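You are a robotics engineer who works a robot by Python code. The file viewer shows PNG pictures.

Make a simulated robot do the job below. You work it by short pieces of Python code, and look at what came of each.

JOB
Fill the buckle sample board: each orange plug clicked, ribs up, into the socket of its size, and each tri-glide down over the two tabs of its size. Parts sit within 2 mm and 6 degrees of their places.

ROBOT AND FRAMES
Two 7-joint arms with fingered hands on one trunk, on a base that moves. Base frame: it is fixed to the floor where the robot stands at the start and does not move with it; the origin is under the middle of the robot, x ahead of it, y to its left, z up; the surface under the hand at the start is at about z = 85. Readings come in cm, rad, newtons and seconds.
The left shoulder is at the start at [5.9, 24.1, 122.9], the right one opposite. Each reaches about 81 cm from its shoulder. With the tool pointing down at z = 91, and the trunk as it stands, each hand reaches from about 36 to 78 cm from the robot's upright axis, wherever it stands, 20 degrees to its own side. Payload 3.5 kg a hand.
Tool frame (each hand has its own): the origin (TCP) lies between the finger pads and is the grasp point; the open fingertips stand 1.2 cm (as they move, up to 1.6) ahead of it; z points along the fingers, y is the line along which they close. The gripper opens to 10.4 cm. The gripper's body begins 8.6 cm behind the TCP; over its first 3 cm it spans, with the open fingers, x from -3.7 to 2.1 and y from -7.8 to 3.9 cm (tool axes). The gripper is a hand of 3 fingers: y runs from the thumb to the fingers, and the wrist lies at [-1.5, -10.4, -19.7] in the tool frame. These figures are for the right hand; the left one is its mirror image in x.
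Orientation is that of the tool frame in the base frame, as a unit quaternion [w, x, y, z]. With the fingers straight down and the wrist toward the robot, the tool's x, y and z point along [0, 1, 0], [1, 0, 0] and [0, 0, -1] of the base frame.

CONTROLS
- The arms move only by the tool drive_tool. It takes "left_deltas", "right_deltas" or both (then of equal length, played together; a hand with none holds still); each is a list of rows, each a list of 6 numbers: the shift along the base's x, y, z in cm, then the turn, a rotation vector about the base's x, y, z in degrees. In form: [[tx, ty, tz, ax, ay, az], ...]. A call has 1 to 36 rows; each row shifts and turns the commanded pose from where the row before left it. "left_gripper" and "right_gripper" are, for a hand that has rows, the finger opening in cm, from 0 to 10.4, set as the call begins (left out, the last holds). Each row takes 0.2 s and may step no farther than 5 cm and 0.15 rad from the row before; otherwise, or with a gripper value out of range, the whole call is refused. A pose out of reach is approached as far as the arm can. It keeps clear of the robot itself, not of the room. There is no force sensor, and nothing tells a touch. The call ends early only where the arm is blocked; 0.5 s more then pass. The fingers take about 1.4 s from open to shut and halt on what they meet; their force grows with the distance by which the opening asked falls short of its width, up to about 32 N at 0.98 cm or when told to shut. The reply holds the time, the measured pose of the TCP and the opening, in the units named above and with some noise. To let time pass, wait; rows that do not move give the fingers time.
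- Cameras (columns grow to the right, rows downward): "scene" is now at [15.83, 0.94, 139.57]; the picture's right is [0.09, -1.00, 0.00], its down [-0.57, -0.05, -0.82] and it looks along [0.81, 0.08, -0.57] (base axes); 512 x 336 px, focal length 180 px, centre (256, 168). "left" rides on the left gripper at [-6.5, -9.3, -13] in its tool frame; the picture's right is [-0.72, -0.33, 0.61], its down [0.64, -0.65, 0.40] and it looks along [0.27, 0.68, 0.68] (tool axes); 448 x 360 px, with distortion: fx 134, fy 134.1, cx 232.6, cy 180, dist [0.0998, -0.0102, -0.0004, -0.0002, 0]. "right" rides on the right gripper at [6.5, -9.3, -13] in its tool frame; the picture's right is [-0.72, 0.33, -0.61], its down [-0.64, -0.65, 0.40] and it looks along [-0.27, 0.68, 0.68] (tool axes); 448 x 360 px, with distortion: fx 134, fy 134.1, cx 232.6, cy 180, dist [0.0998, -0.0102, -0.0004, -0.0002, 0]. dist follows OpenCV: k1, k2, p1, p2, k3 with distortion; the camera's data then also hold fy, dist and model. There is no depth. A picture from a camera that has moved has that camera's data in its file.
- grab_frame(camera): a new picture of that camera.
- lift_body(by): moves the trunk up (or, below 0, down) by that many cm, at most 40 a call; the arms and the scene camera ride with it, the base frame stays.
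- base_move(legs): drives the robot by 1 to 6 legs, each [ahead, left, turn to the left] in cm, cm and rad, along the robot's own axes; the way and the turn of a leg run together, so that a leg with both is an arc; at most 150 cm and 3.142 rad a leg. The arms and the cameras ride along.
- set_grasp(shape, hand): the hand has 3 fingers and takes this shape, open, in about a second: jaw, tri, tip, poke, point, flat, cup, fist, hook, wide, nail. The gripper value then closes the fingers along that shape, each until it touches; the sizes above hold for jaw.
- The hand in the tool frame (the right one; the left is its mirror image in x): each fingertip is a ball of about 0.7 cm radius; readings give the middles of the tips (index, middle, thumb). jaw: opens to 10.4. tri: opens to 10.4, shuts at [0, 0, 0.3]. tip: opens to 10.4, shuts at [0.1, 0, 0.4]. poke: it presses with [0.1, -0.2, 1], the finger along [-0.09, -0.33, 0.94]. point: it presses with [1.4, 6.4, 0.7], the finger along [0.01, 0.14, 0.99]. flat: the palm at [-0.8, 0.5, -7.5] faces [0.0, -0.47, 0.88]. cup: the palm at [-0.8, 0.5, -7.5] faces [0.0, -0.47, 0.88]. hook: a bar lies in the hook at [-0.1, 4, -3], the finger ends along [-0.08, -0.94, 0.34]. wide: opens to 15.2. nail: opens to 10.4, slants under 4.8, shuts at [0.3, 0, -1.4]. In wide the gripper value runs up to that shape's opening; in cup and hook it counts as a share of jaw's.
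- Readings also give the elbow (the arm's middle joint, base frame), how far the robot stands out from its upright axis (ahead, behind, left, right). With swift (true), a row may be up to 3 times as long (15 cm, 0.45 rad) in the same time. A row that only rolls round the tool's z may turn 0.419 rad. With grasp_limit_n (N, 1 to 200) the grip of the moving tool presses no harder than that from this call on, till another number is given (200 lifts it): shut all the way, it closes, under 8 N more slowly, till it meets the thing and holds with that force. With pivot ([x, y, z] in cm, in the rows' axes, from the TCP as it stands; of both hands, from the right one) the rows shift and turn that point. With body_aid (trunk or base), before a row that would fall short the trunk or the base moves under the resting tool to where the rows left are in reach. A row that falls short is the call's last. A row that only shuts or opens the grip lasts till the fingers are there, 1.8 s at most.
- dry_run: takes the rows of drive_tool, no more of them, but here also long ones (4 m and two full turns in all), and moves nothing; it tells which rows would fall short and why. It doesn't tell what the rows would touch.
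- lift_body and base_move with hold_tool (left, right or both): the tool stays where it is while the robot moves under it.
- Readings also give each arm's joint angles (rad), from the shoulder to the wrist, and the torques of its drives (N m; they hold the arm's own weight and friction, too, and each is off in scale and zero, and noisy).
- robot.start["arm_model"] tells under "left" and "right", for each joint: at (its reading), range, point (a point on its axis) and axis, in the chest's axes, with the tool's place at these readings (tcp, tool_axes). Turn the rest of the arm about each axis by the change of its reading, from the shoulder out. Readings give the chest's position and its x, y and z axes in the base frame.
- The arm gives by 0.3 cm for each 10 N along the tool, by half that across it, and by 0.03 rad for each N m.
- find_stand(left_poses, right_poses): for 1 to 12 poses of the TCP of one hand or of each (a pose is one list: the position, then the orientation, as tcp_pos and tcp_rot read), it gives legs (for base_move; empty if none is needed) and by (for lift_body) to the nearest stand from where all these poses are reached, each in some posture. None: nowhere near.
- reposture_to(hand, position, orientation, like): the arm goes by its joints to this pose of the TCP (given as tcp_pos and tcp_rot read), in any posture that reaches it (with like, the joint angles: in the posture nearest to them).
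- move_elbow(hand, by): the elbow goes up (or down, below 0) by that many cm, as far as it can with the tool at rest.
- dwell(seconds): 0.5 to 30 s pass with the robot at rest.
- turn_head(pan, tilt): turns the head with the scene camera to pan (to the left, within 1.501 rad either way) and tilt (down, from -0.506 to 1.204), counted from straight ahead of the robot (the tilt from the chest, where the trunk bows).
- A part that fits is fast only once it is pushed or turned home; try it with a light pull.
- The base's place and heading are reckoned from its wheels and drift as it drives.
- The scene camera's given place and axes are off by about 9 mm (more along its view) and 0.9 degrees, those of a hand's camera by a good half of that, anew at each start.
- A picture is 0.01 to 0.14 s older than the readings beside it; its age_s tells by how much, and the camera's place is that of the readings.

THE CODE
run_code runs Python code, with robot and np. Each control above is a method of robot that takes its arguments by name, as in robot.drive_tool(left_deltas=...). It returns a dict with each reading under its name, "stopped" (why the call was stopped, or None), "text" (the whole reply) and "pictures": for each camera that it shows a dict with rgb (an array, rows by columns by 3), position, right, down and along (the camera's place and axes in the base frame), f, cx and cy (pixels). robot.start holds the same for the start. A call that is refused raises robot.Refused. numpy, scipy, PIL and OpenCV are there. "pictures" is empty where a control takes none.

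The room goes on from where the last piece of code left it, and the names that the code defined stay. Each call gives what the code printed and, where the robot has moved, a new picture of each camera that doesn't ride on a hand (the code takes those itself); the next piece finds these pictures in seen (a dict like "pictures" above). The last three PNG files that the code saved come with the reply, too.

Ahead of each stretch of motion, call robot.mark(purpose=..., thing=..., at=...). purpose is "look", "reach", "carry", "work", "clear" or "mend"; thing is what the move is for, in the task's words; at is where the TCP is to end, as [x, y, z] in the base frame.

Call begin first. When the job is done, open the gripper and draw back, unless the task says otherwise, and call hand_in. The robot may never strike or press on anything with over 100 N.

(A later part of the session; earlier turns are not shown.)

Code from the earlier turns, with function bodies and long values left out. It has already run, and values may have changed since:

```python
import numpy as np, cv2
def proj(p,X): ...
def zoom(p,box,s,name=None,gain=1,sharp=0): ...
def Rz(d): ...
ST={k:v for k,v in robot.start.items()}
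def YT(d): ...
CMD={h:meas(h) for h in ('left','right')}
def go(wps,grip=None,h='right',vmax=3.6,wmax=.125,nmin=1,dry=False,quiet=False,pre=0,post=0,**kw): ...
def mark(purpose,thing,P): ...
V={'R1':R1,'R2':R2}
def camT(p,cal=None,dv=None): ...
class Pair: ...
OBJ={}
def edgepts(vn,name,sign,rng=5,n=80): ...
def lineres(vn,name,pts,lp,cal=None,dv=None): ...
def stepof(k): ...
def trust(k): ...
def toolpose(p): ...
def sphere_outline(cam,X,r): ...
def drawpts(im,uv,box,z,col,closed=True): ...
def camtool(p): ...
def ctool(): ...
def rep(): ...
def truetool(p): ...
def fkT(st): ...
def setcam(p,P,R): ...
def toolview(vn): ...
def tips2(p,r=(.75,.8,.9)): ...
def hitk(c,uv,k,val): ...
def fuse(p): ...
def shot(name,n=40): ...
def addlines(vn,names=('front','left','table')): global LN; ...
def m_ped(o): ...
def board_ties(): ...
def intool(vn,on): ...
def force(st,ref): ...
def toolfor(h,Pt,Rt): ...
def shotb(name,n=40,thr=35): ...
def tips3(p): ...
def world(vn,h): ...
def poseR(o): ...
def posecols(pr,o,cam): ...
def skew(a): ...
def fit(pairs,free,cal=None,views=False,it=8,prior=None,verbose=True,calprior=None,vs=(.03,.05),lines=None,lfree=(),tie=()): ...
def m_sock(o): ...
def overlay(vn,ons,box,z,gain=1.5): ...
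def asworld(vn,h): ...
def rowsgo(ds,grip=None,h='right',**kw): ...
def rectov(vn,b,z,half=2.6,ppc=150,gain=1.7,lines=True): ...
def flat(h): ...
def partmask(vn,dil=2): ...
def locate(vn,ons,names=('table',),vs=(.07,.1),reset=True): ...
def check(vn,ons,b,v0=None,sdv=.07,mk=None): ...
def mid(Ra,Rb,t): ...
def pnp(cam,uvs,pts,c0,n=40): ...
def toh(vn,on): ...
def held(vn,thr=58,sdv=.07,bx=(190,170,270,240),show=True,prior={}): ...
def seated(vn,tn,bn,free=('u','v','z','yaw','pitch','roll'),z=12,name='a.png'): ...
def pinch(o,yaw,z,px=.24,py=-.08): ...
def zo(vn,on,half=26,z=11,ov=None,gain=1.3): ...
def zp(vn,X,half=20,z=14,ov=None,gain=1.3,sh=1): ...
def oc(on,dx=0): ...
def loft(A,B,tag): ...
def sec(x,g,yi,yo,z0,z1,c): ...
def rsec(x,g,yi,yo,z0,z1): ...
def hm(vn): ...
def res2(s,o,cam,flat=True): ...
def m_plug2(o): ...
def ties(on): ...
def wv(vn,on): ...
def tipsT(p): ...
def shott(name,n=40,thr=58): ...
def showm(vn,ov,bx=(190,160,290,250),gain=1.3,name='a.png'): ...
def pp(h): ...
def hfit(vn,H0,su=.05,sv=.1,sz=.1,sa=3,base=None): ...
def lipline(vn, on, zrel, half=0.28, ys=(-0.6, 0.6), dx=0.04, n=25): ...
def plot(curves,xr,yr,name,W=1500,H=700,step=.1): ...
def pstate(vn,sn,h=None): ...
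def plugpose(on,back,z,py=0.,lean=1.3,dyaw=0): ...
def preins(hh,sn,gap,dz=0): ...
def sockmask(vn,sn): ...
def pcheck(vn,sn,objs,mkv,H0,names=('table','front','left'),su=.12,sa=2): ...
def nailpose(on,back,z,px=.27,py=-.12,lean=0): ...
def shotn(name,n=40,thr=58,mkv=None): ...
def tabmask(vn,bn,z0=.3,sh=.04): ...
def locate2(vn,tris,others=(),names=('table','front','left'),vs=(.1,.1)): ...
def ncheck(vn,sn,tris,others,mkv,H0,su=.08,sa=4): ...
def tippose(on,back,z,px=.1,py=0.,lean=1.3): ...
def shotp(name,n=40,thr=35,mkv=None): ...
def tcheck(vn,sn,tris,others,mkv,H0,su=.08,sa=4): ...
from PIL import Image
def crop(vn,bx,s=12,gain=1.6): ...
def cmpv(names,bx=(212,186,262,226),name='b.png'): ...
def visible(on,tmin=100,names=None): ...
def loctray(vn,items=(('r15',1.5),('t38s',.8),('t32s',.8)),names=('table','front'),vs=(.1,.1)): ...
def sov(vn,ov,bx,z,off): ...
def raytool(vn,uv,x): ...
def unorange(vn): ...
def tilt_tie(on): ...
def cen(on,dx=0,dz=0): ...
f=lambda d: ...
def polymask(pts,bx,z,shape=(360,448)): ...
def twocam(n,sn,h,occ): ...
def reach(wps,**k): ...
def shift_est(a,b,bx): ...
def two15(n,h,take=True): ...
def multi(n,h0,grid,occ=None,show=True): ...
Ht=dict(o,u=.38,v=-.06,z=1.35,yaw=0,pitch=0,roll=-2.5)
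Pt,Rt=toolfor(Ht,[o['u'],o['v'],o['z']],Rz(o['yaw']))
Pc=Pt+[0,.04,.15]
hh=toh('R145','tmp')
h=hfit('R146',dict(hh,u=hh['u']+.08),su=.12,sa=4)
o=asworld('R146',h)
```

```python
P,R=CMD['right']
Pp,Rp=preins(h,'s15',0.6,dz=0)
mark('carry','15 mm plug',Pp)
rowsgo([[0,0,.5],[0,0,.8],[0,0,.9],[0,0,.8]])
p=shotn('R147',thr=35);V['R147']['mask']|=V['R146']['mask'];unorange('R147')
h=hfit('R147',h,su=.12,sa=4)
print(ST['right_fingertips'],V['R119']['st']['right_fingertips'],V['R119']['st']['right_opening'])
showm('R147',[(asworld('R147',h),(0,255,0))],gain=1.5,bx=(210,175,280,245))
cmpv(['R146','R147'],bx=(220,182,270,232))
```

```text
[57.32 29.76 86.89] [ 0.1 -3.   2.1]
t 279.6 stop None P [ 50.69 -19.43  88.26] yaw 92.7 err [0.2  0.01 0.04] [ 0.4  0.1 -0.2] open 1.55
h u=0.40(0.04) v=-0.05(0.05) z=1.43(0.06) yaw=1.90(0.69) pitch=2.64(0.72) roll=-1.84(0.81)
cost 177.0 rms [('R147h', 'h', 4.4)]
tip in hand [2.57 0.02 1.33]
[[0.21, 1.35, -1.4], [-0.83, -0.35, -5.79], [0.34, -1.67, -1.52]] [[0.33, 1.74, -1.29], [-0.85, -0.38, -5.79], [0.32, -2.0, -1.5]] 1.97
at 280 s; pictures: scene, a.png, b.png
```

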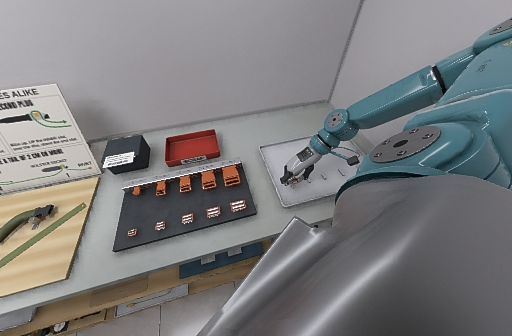

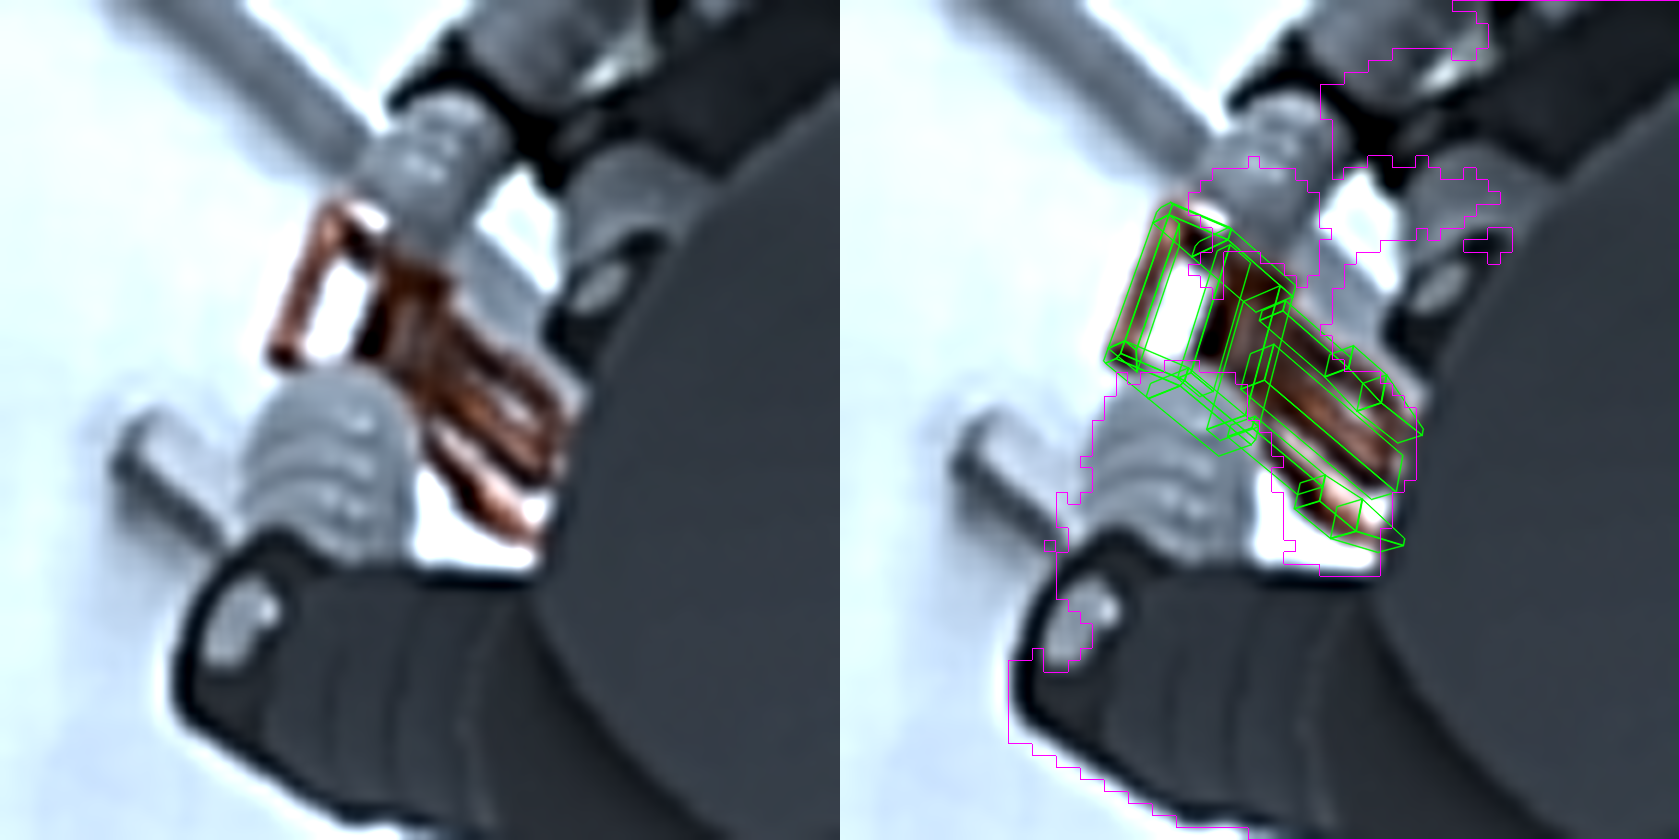

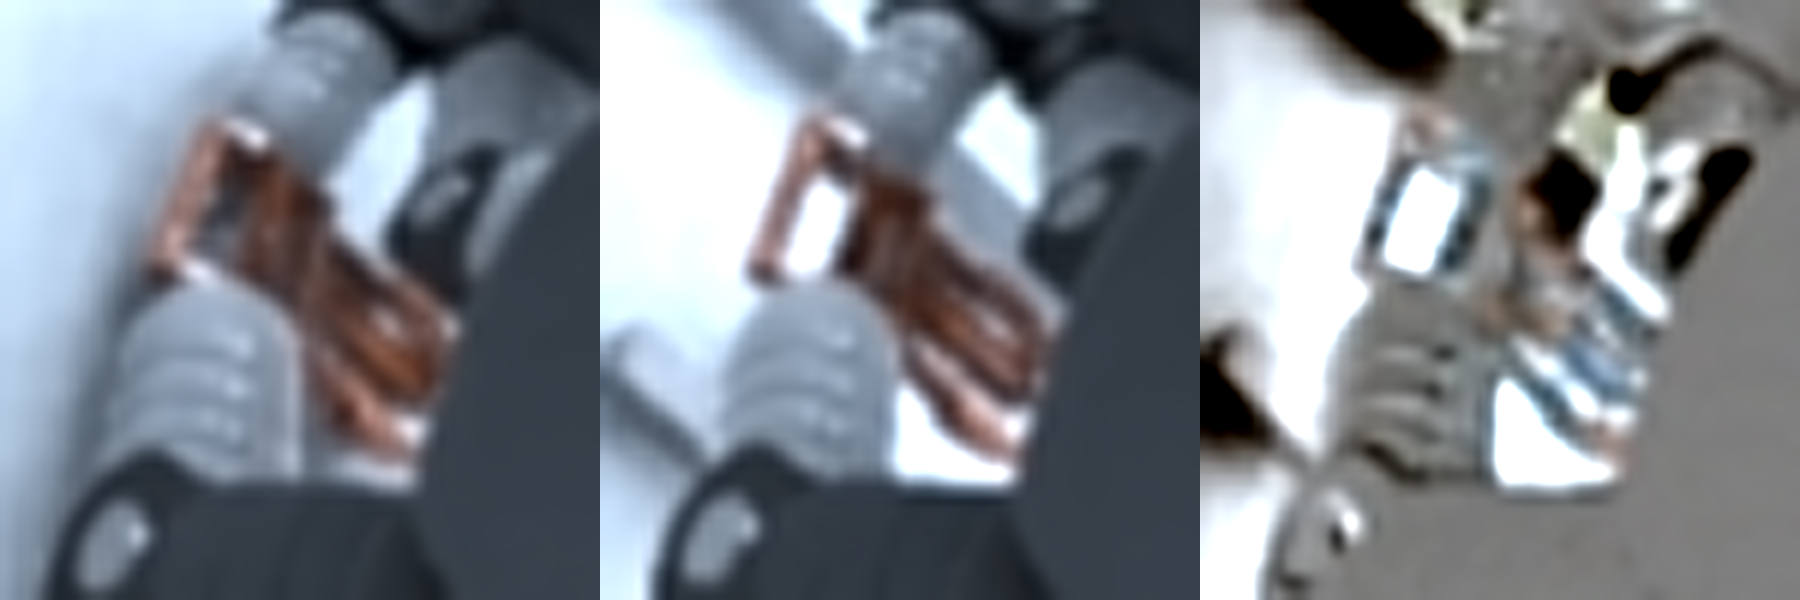

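```python
H147=dict(h)
Hm=dict(h,yaw=1.0,pitch=2.6,roll=-2.0,u=.40,v=-.05,z=1.42)
Pp,Rp=preins(Hm,'s15',0.6,dz=0)
Pc=Pp+[.15,.15,.17]
mark('carry','15 mm plug',Pc)
wps=[(np.array([51.2,-14,90.2]),CMD['right'][1]),(np.array([53,10,90.5]),Rp),(np.array([55.3,27.5,89.8]),Rp),(Pc+[-.9,0,.9],Rp),(Pc+[-.25,0,.1],Rp),(Pc,Rp)]
ok=reach(wps);print(ok)
if ok[0]:
    go(wps,post=1)
    a,t,e=ncheck('R148','s15',['20','15'],['p20s'],'R147',Hm)
    h=dict(OBJ['h'])
    t2=two15(148,h)
```

```text
[57.31 29.8  86.86] [-1.4 -2.6  2. ]
(True, 'every row is in reach')
t 283.4 stop None P [57.34 29.85 87.19] yaw 89.0 err [-0.11 -0.11  0.16] [0.4 0.2 0.3] open 1.55
lines [0.08, 0.04, 0.16]
R148 [-0.08  0.03  0.07 -0.07  0.04  0.16]; cost 183.0 rms [('R148', 't20s', 5.1), ('R148', 't15s', 5.1), ('R148', 'b20', 6.0), ('R148', 'b15', 5.4), ('R148', 'p20s', 3.7)]
tool [57.31 29.89 87.06] minus cmd [-0.15 -0.07  0.02]
h u=0.32(0.04) v=-0.08(0.05) z=1.50(0.06) yaw=0.24(1.21) pitch=3.89(1.25) roll=-4.18(1.30)
cost 115.2 rms [('R148h', 'h', 4.1)]
tip in hand [ 2.48 -0.07  1.35]
shoulder [-2.85  0.04  0.27] tip [-0.68  0.02  0.21] ypr [-0.6  1.6 -1.6]
two cams [3.5, 4.1] tip [-0.66  0.08  0.14] {'u': 57.59, 'v': 29.8, 'z': 88.51, 'yaw': -0.99, 'pitch': 2.02, 'roll': -1.3}
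two cams [3.6, 4.1] tip [-0.65  0.09  0.13] {'u': 57.59, 'v': 29.8, 'z': 88.51, 'yaw': -0.86, 'pitch': 2.04, 'roll': -1.19}
at 283 s; pictures: scene, a.png, c.png
```

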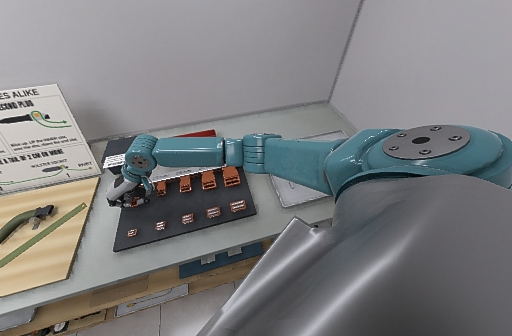

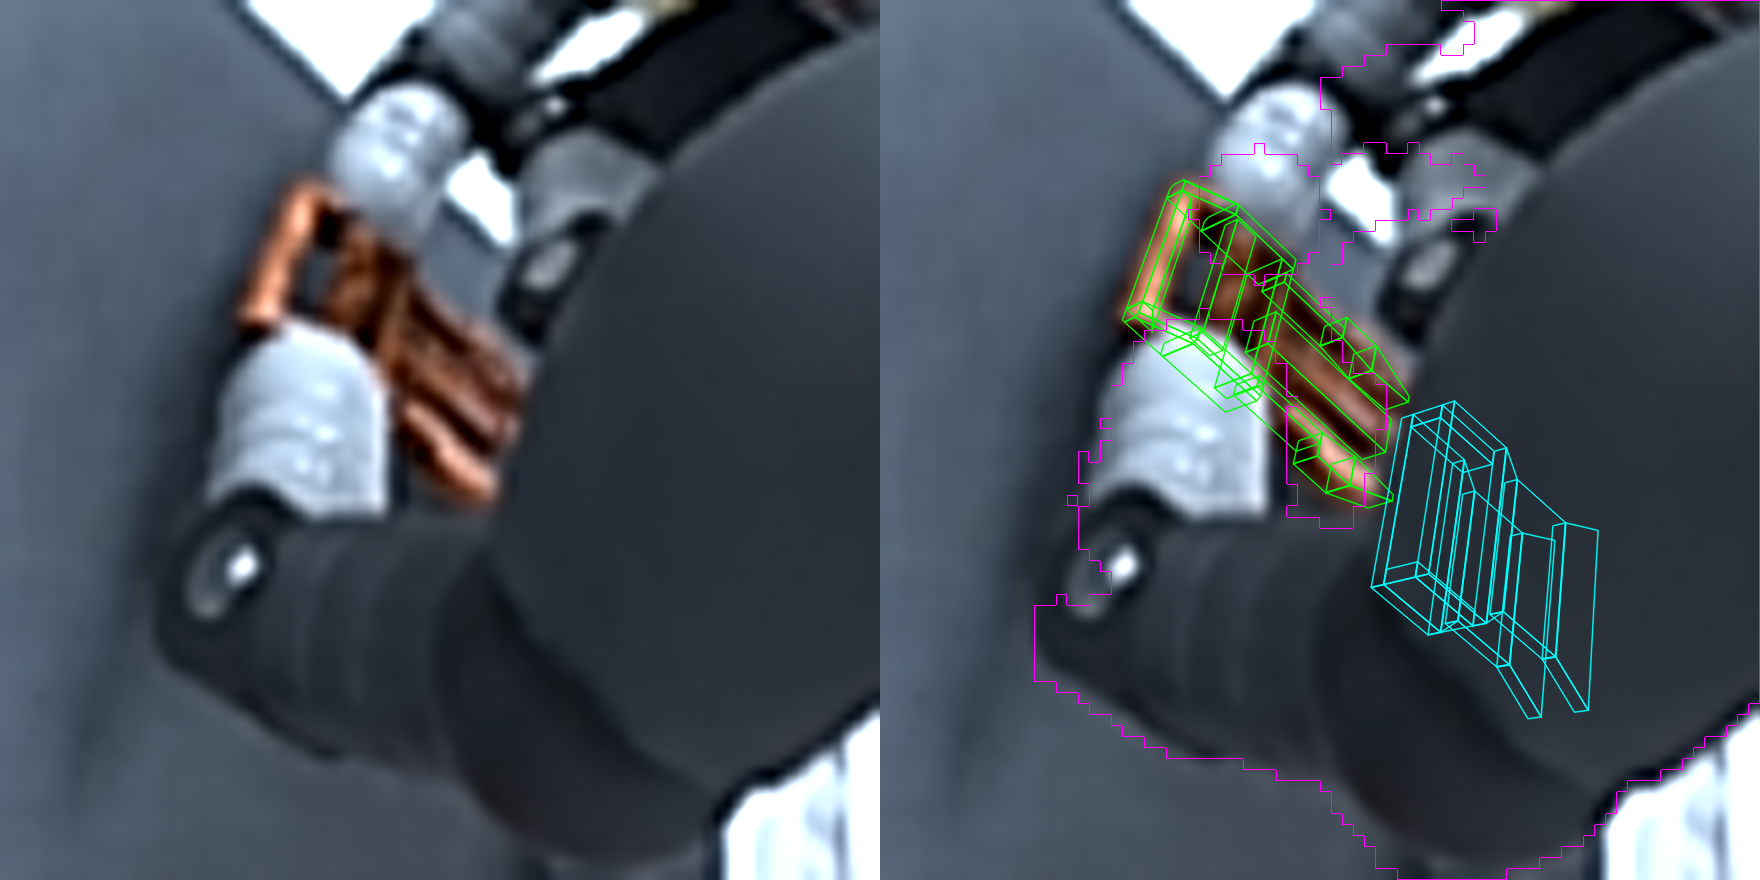

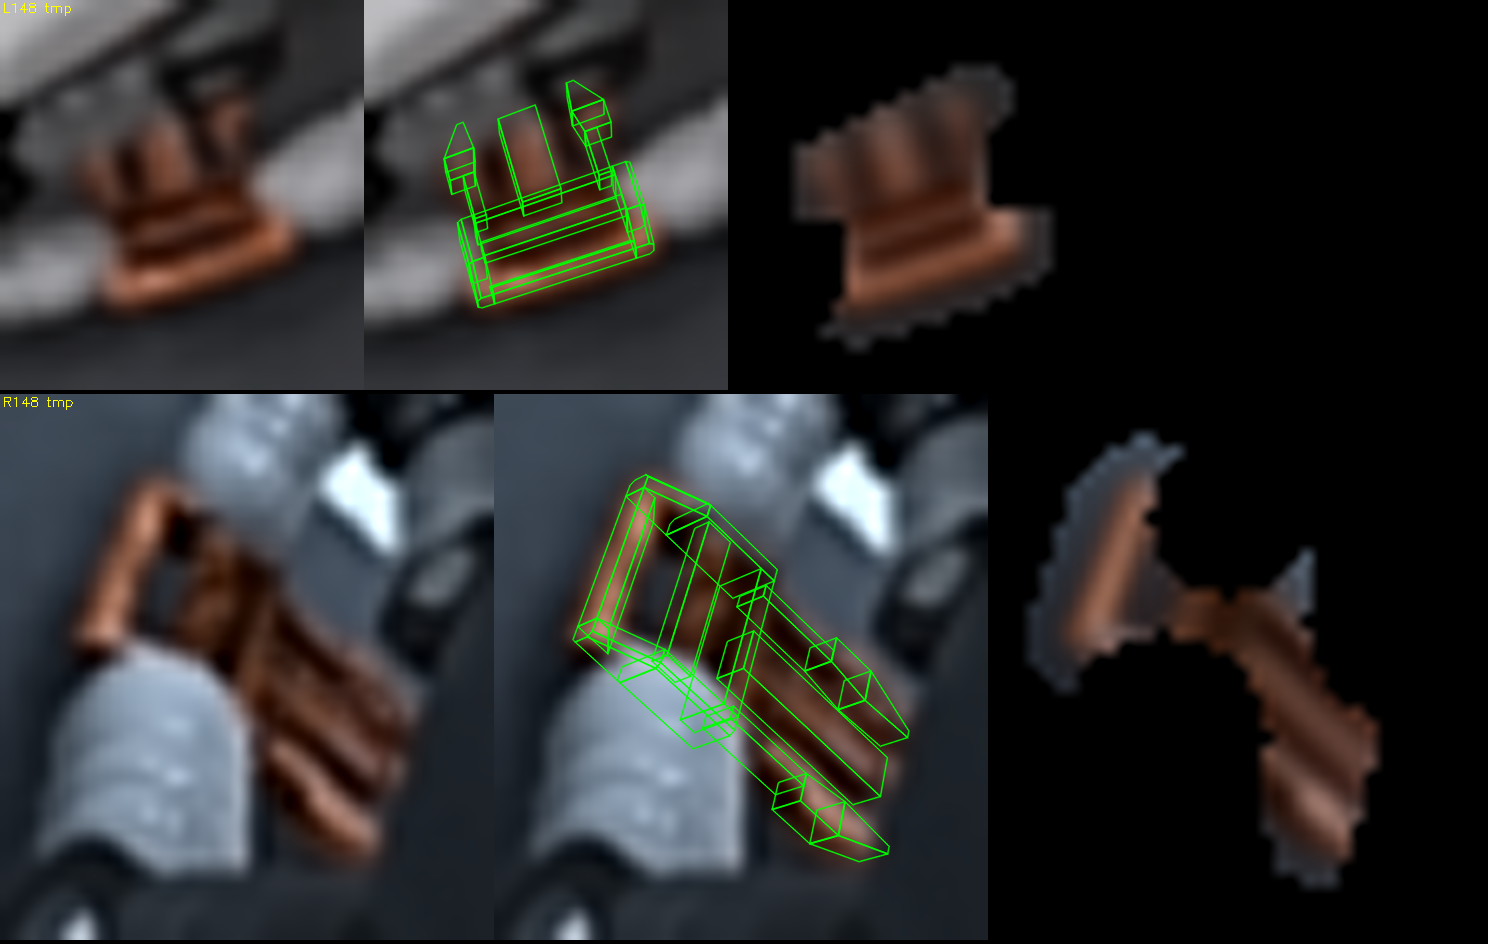

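```python
def reorange(vn,thr=14):
    p=V[vn];im=p['img'];orange=(im[...,0]-im[...,2])>thr
    p['mask']=p['mask']&~cv2.dilate(orange.astype(np.uint8),np.ones((2,2),np.uint8)).astype(bool);toolview(vn)
reorange('R148',8)
h=hfit('R148',Hm,su=.08,sa=4,base=sockmask('R148','s15'));pstate('R148','s15')
t2=two15(148,h,take=False)
hh=toh('R148','tmp');print({k:round(float(hh[k]),2) for k in ['u','v','z','yaw','pitch','roll']})
Image.fromarray(np.hstack([zoom(V['L148'],tuple(int(x) for x in np.r_[proj(camT(V['L148']),np.array([58.5,29.7,88.3]))-30,proj(camT(V['L148']),np.array([58.5,29.7,88.3]))+30]),14,None,1.8,1),
  np.array(overlay('L148',[('tmp',(0,255,0)),('s15',(0,255,255))],tuple(int(x) for x in np.r_[proj(camT(V['L148']),np.array([58.5,29.7,88.3]))-30,proj(camT(V['L148']),np.array([58.5,29.7,88.3]))+30]),14,1.8))])).save('a.png')
```

```text
h u=0.34(0.04) v=-0.06(0.05) z=1.46(0.06) yaw=-0.06(0.86) pitch=3.33(0.87) roll=-4.63(0.93)
cost 185.2 rms [('R148h', 'h', 4.4)]
tip in hand [ 2.51 -0.06  1.34]
shoulder [-2.82  0.06  0.23] tip [-0.65  0.03  0.19] ypr [-0.9  1.  -2.1]
two cams [3.5, 4.4] tip [-0.65  0.06  0.16] {'u': 57.59, 'v': 29.78, 'z': 88.51, 'yaw': -1.02, 'pitch': 1.62, 'roll': -2.26}
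two cams [3.6, 4.4] tip [-0.65  0.08  0.14] {'u': 57.59, 'v': 29.79, 'z': 88.51, 'yaw': -0.78, 'pitch': 1.97, 'roll': -1.39}
{'u': 0.34, 'v': -0.03, 'z': 1.44, 'yaw': 0.28, 'pitch': 4.28, 'roll': -3.93}
at 283 s; pictures: c.png, a.png
```

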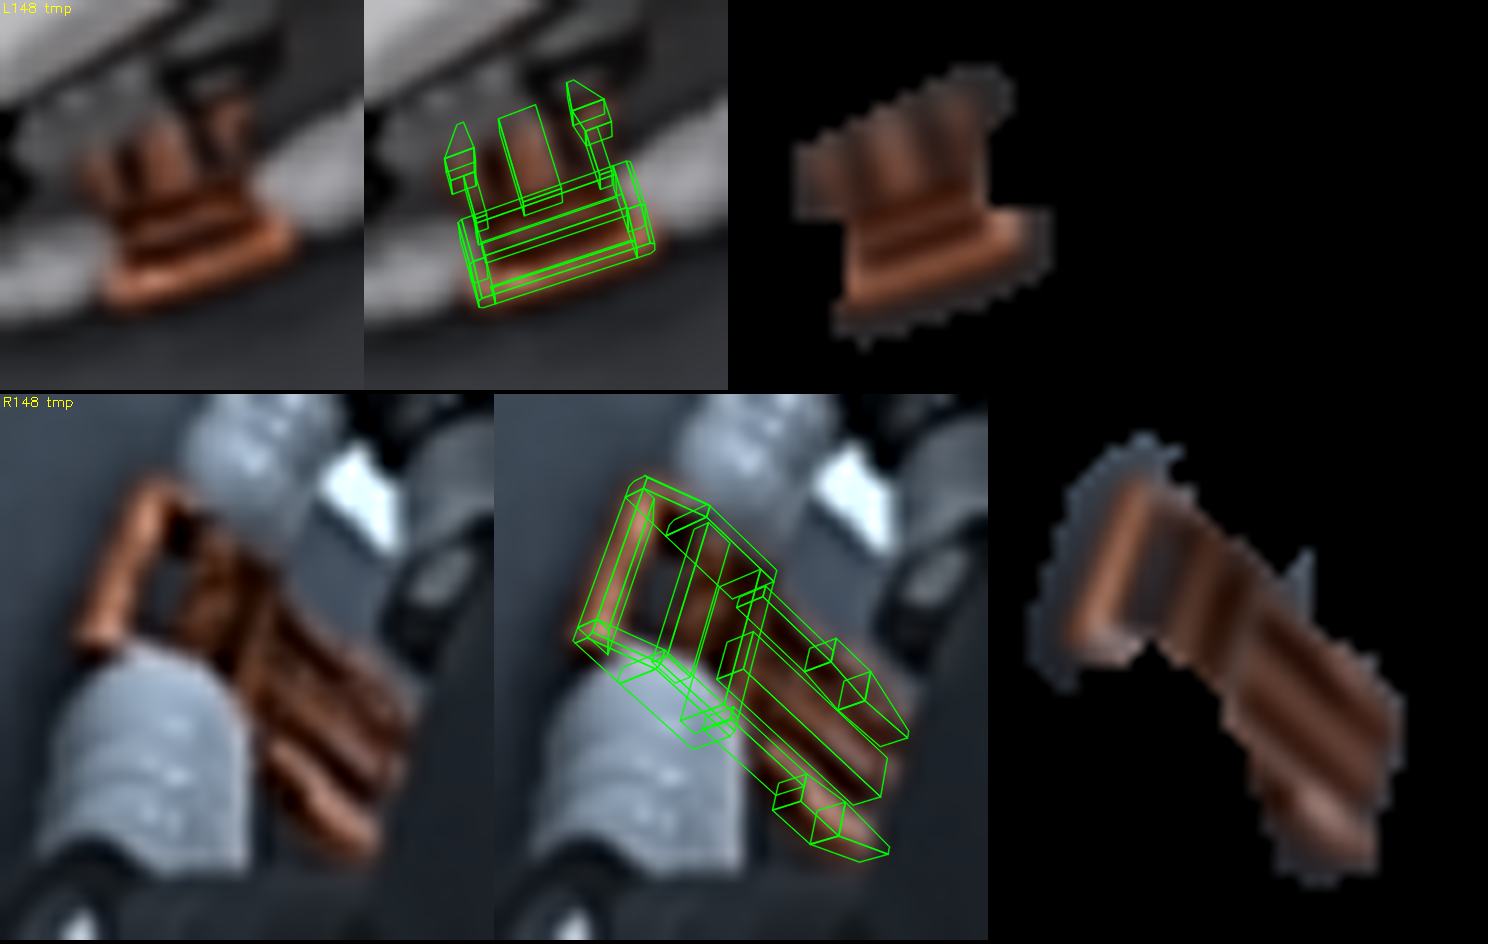

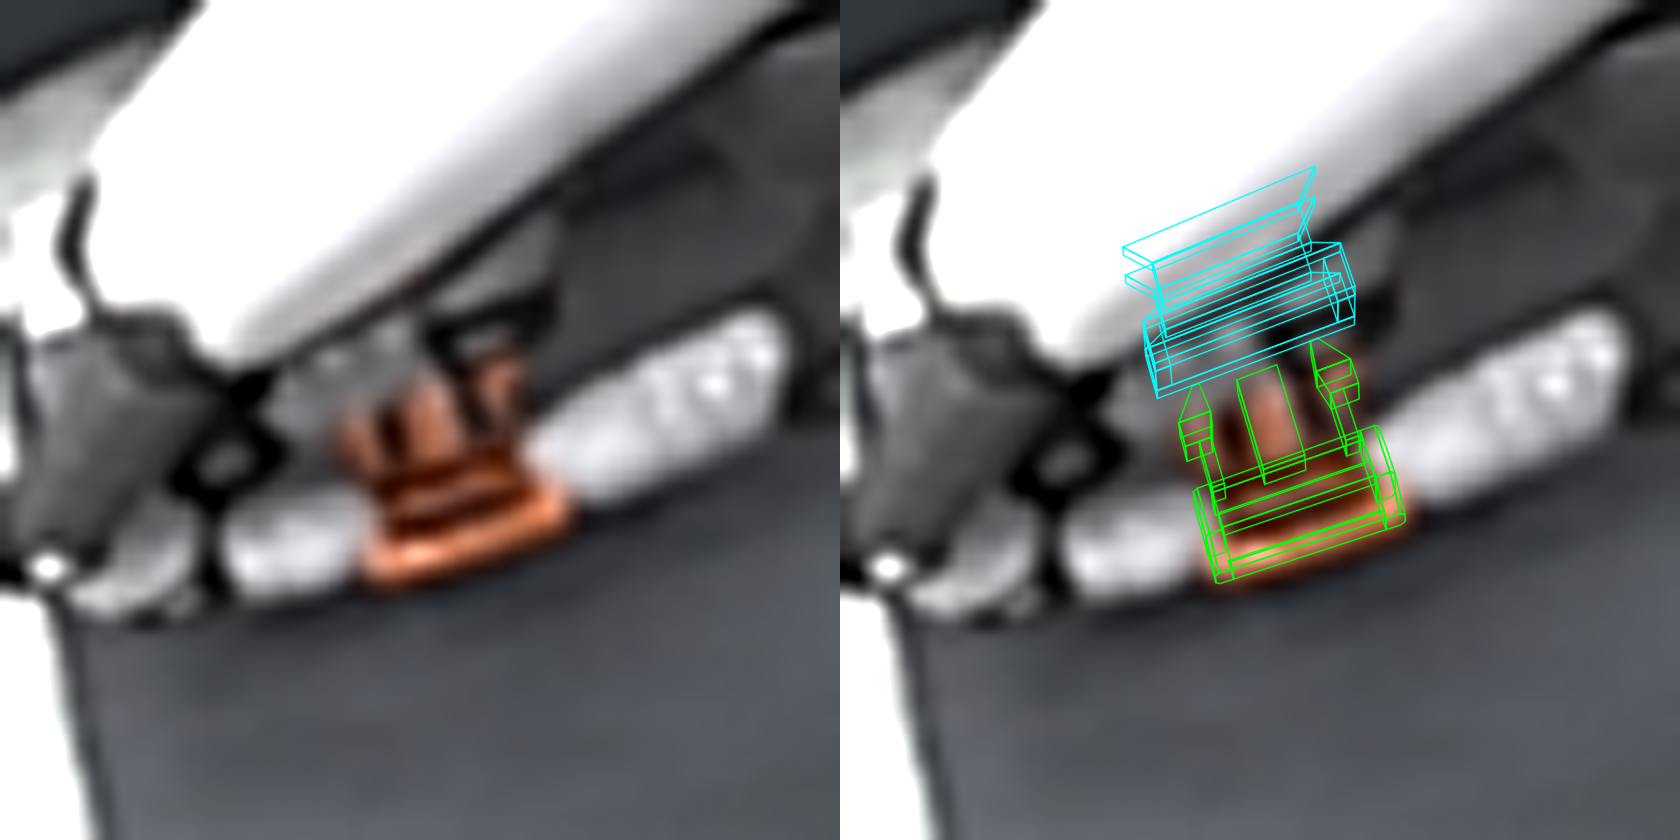

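```python
mark('work','15 mm plug',CMD['right'][0]+[2.9,0,-.15])
rowsgo([[.17,-.03,-.09,.75,-.65,.3],[.17,-.03,-.08,.75,-.65,.3],[0,0,0]])
def chk15(n,H,mk='R148'):
    vn='R%d'%n
    shotn(vn,thr=35,mkv=mk);reorange(vn,8);V[vn]['mask']|=V[mk]['mask'];toolview(vn)
    locate2(vn,['20','15'],['p20s'])
    h=hfit(vn,H,su=.08,sa=4,base=sockmask(vn,'s15'));pstate(vn,'s15')
    t=two15(n,h);hh=toh(vn,'tmp');print('hand',{k:round(float(hh[k]),2) for k in ['u','v','z','yaw','pitch','roll']});return hh
H148=dict(hh)
hh=chk15(149,H148)
print(force(ST,V['R148']['st']))
cmpv(['R148','R149'],bx=(220,182,270,232))
```

```text
t 284.1 stop None P [57.83 29.83 86.84] yaw 89.5 err [ 0.04 -0.06 -0.02] [ 0.1 -0.1  0.1] open 1.55
lines [0.09, 0.02, 0.13]
R149 [-0.04 -0.04  0.07  0.03 -0.01  0.18]; cost 217.3 rms [('R149', 't20s', 5.4), ('R149', 't15s', 5.2), ('R149', 'b20', 7.2), ('R149', 'b15', 5.3), ('R149', 'p20s', 3.4)]
tool [57.76 29.89 86.74] minus cmd [-0.04 -0.   -0.12]
h u=0.32(0.04) v=-0.04(0.05) z=1.48(0.06) yaw=0.34(0.84) pitch=4.44(0.88) roll=-3.38(1.02)
cost 180.6 rms [('R149h', 'h', 4.4)]
tip in hand [ 2.48 -0.02  1.31]
shoulder [-2.43  0.06 -0.07] tip [-0.26  0.06 -0.09] ypr [0.1 0.6 0.3]
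two cams [3.2, 4.4] tip [-0.22  0.11 -0.13] {'u': 58.03, 'v': 29.8, 'z': 88.17, 'yaw': -0.29, 'pitch': 0.25, 'roll': -0.26}
two cams [3.1, 4.4] tip [-0.21  0.1  -0.14] {'u': 58.03, 'v': 29.81, 'z': 88.17, 'yaw': -0.61, 'pitch': 0.23, 'roll': -0.11}
hand {'u': 0.36, 'v': 0.01, 'z': 1.41, 'yaw': -0.05, 'pitch': 4.0, 'roll': -3.86}
[ 0.2 -0.1  0.6]
at 284 s; pictures: scene, c.png, b.png
```

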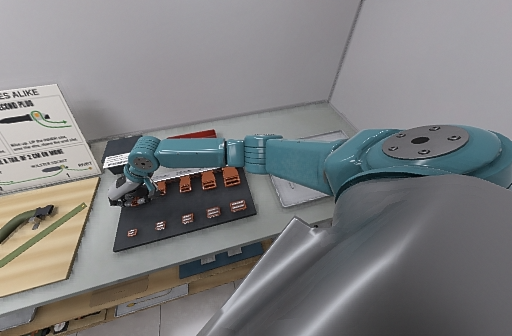

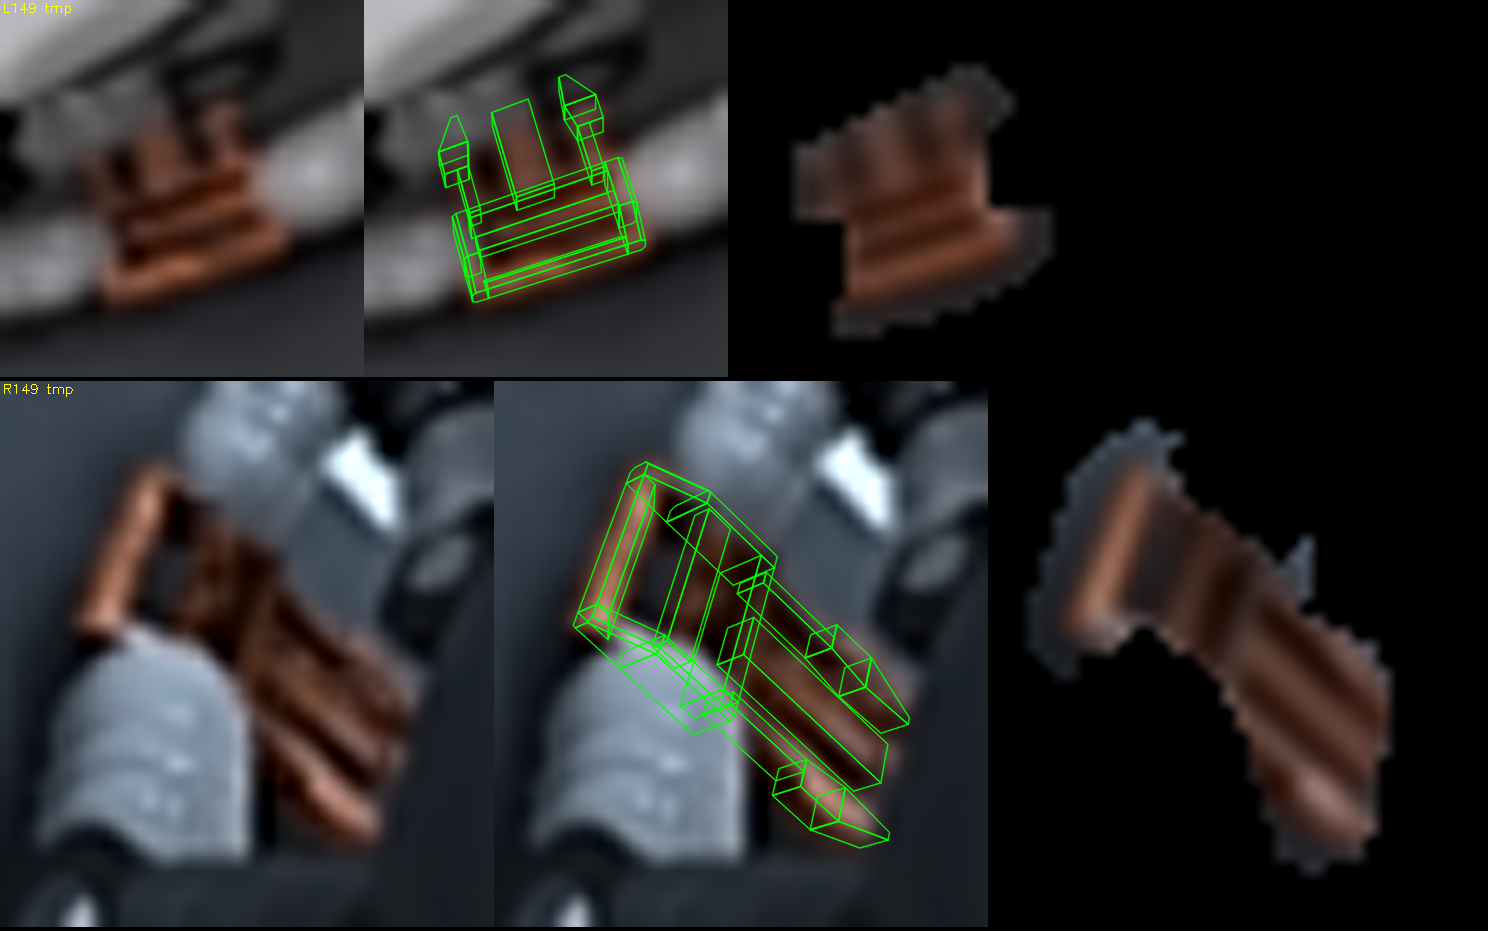

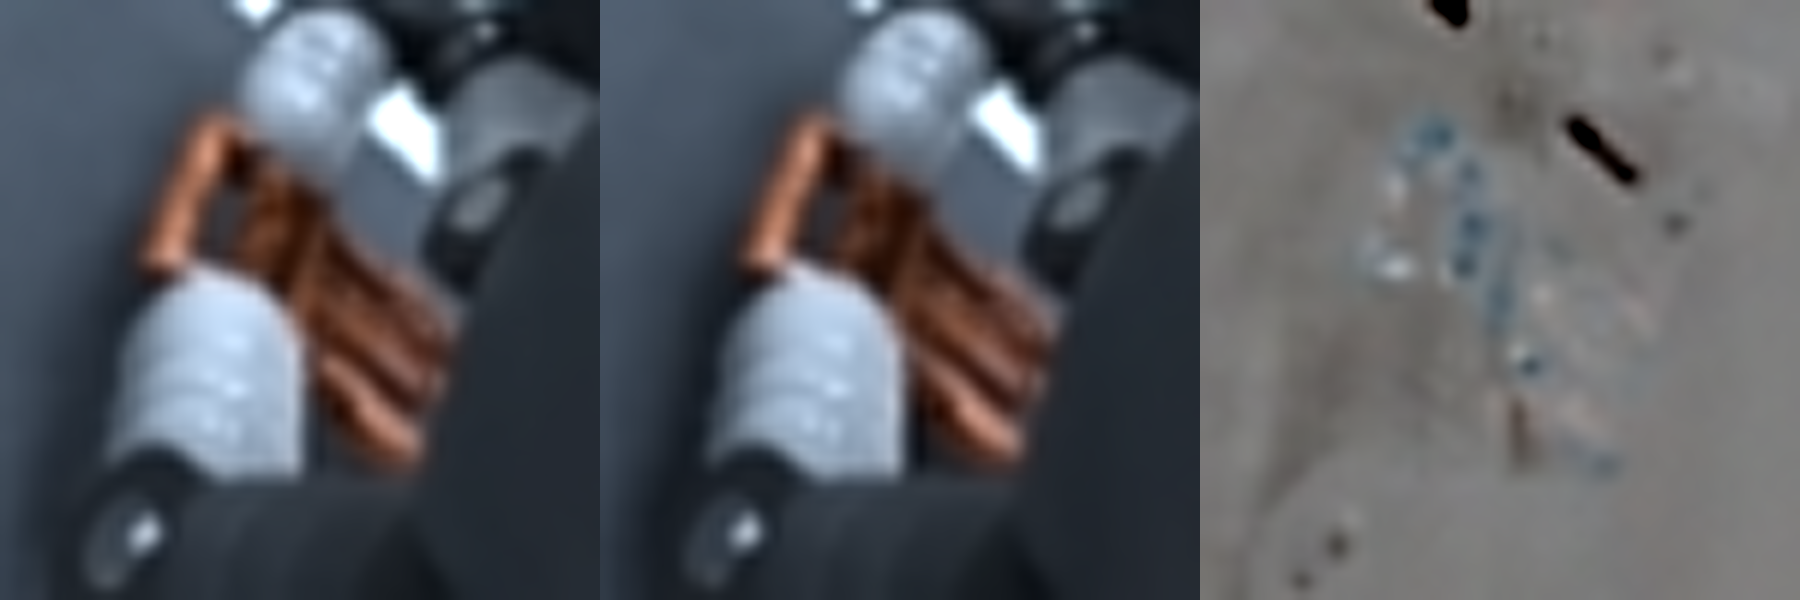

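```python
rowsgo([[0.0,-.12,.09],[0,0,0]])
Hs=dict(H148,u=.35,v=-.02,z=1.43,yaw=.1,pitch=4.1,roll=-3.8)
hh=chk15(150,Hs)
print(force(ST,V['R148']['st']))
```

```text
t 284.6 stop None P [57.86 29.74 86.88] yaw 89.5 err [ 0.06 -0.04 -0.07] [ 0.1 -0.1  0.1] open 1.55
lines [0.09, 0.03, 0.13]
R150 [-0.06 -0.05 -0.01  0.05 -0.03  0.13]; cost 212.2 rms [('R150', 't20s', 5.5), ('R150', 't15s', 5.3), ('R150', 'b20', 6.0), ('R150', 'b15', 5.5), ('R150', 'p20s', 3.7)]
tool [57.81 29.76 86.82] minus cmd [ 0.01 -0.01 -0.13]
h u=0.30(0.03) v=-0.07(0.05) z=1.48(0.06) yaw=0.60(0.93) pitch=5.58(0.88) roll=-3.61(1.05)
cost 192.9 rms [('R150h', 'h', 4.6)]
tip in hand [ 2.46 -0.05  1.26]
shoulder [-2.4  -0.1   0.01] tip [-0.23 -0.08 -0.05] ypr [0.5 1.7 0.1]
two cams [3.2, 4.6] tip [-0.19  0.01 -0.15] {'u': 58.05, 'v': 29.68, 'z': 88.22, 'yaw': 0.23, 'pitch': 1.99, 'roll': 0.35}
two cams [3.3, 4.6] tip [-0.18  0.01 -0.14] {'u': 58.06, 'v': 29.69, 'z': 88.22, 'yaw': 0.05, 'pitch': 1.81, 'roll': 0.34}
hand {'u': 0.34, 'v': 0.02, 'z': 1.38, 'yaw': 0.44, 'pitch': 5.66, 'roll': -3.36}
[ 0.4  1.1 -0.7]
at 285 s; pictures: scene, c.png
```

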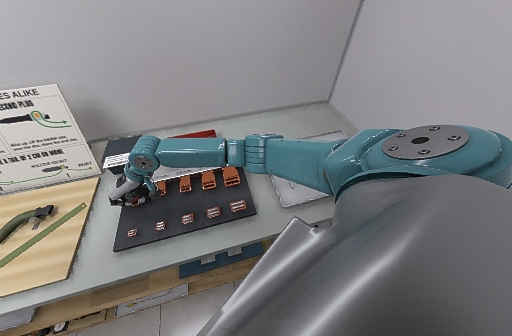

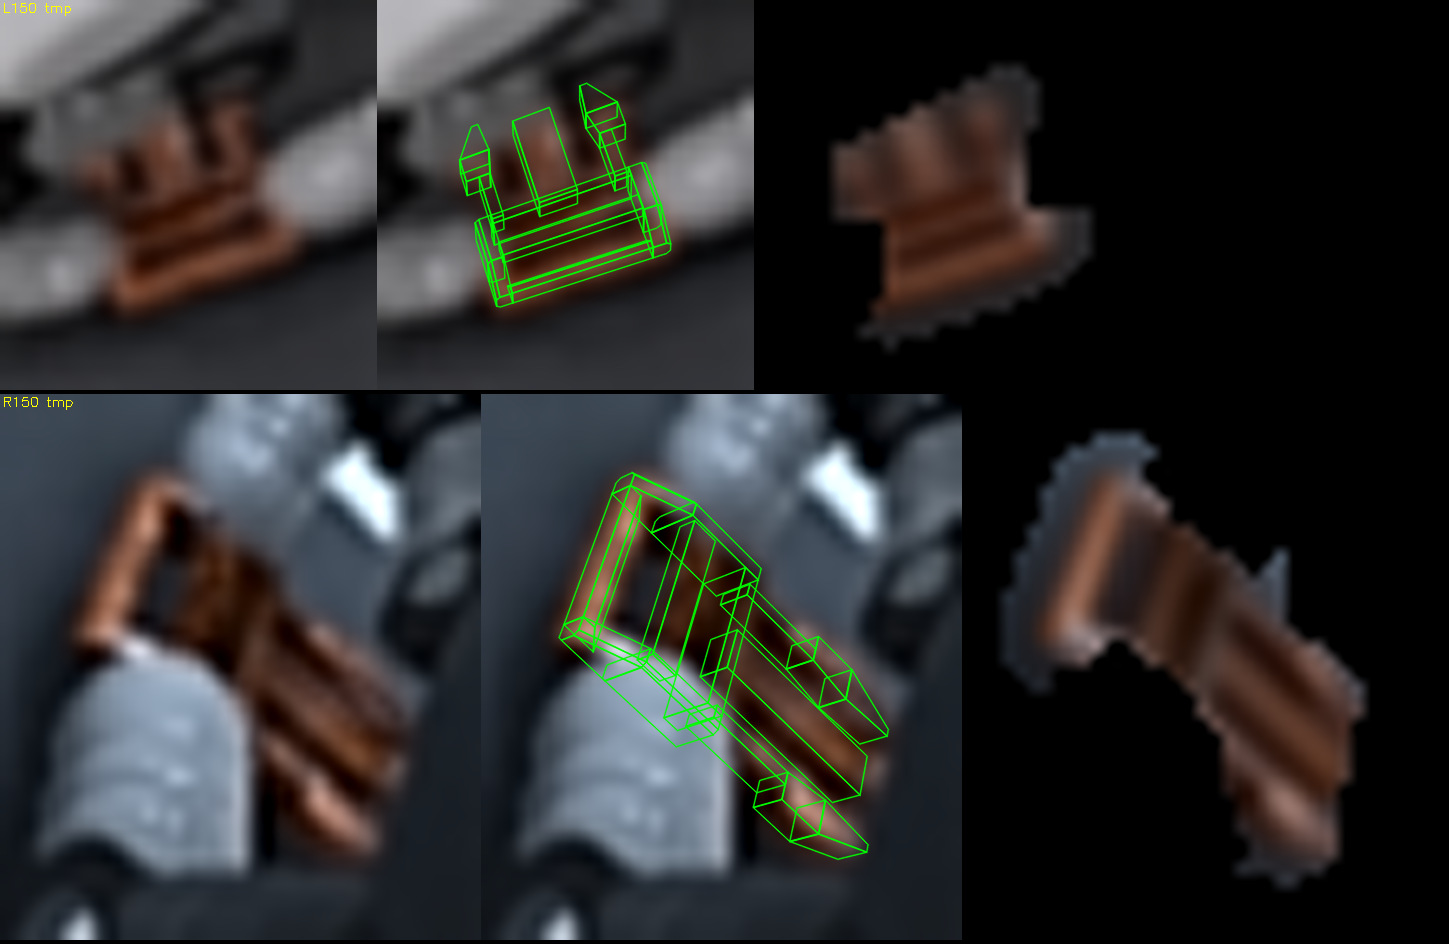

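```python
cmpv(['R149','R150'],bx=(220,182,270,232))
# joint fit of one in-hand pose over the three views
for n in (148,149,150):
    o=asworld('R%d'%n,Hs);s=OBJ['s15'];print(n,np.round(np.array([o[k] for k in 'uvz'])+poseR(o)[:,0]*o['Lp']-[s['u'],s['v'],s['z']],2),[round(float(o[k]),1) for k in('yaw','pitch','roll')])
for sn in ['s15','s20','s25','s32','s38']:
    print(sn,{k:round(float(OBJ[sn][k]),3) for k in ['u','v','z','T','W','w']})
```

```text
148 [-0.64  0.08  0.13] [-1.0, 1.8, -1.3]
149 [-0.23  0.07 -0.12] [-0.5, 0.3, -0.1]
150 [-0.18 -0.05 -0.04] [-0.4, 0.3, -0.1]
s15 {'u': 60.41, 'v': 29.682, 'z': 88.295, 'T': 0.803, 'W': 2.232, 'w': 0.18}
s20 {'u': 59.844, 'v': 22.172, 'z': 88.318, 'T': 0.904, 'W': 2.81, 'w': 0.18}
s25 {'u': 59.367, 'v': 14.67, 'z': 88.313, 'T': 0.999, 'W': 3.394, 'w': 0.18}
s32 {'u': 58.851, 'v': 7.163, 'z': 88.3, 'T': 1.259, 'W': 4.13, 'w': 0.18}
s38 {'u': 58.319, 'v': -0.326, 'z': 88.325, 'T': 1.395, 'W': 4.921, 'w': 0.18}
at 285 s; pictures: b.png
```

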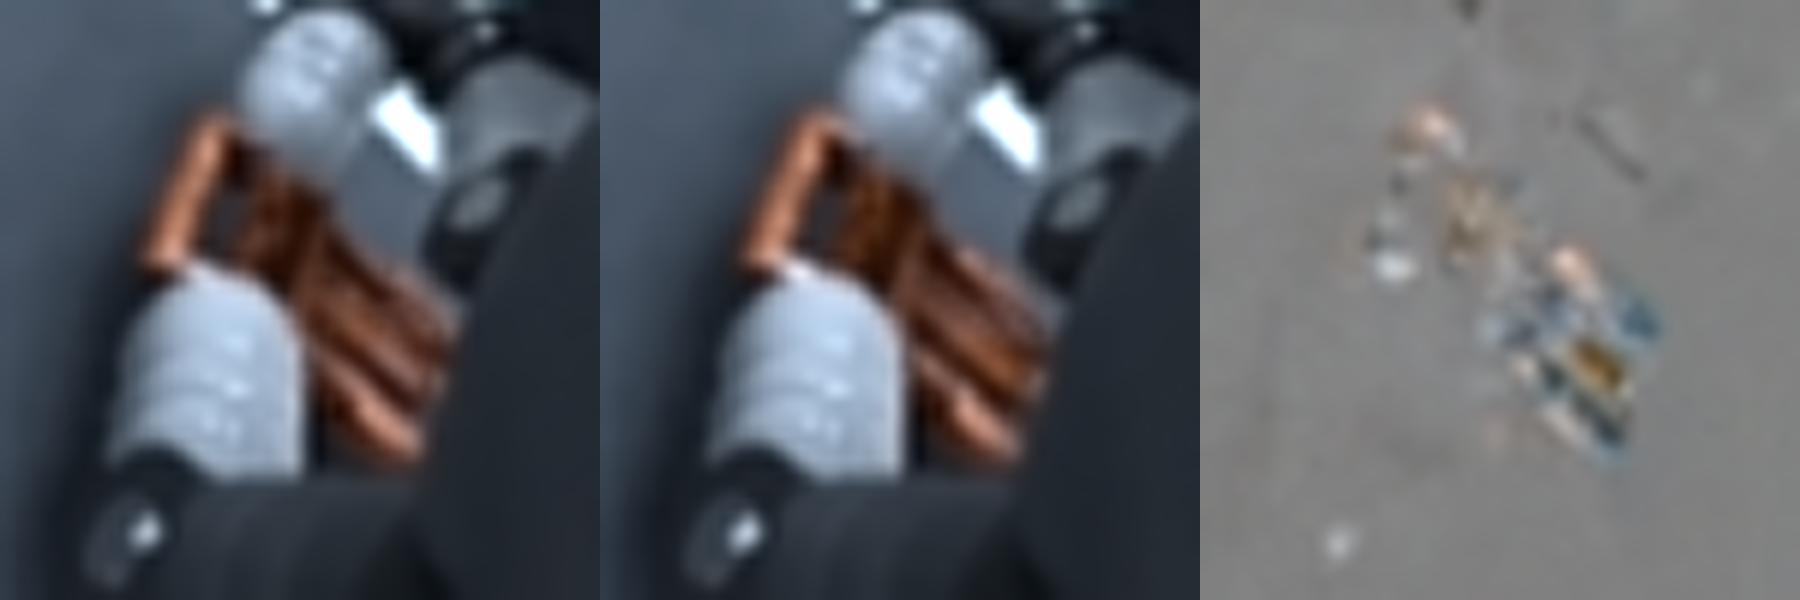

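```python
rowsgo([[-.15,0,.03],[0,0,.08],[0,0,0]])
hh=chk15(151,Hs)
print(force(ST,V['R148']['st']))
cmpv(['R149','R151'],bx=(220,182,270,232),name='a.png')
cmpv(['R150','R151'],bx=(220,182,270,232))
```

```text
t 285.3 stop None P [57.66 29.79 87.02] yaw 89.5 err [ 0.02  0.02 -0.04] [ 0.1 -0.1  0.1] open 1.55
lines [0.08, 0.03, 0.15]
R151 [-0.06  0.01  0.02  0.04  0.03  0.13]; cost 202.0 rms [('R151', 't20s', 5.3), ('R151', 't15s', 5.2), ('R151', 'b20', 6.6), ('R151', 'b15', 5.5), ('R151', 'p20s', 3.4)]
tool [57.68 29.81 86.94] minus cmd [ 0.03  0.04 -0.12]
h u=0.35(0.04) v=-0.05(0.05) z=1.46(0.06) yaw=-0.68(0.94) pitch=3.38(1.04) roll=-4.46(1.05)
cost 166.2 rms [('R151h', 'h', 4.3)]
tip in hand [ 2.51 -0.08  1.34]
shoulder [-2.48 -0.03  0.12] tip [-0.31 -0.07  0.13] ypr [-0.9 -0.4 -0.7]
two cams [3.1, 4.3] tip [-0.29  0.01  0.05] {'u': 57.95, 'v': 29.72, 'z': 88.36, 'yaw': -0.77, 'pitch': 0.34, 'roll': -0.79}
two cams [3.5, 4.3] tip [-0.32 -0.09  0.16] {'u': 57.92, 'v': 29.66, 'z': 88.43, 'yaw': -1.76, 'pitch': -0.73, 'roll': -0.68}
hand {'u': 0.34, 'v': -0.05, 'z': 1.48, 'yaw': -1.19, 'pitch': 2.99, 'roll': -4.5}
[ 0.4  0.2 -0.2]
at 285 s; pictures: scene, c.png, a.png, b.png
```

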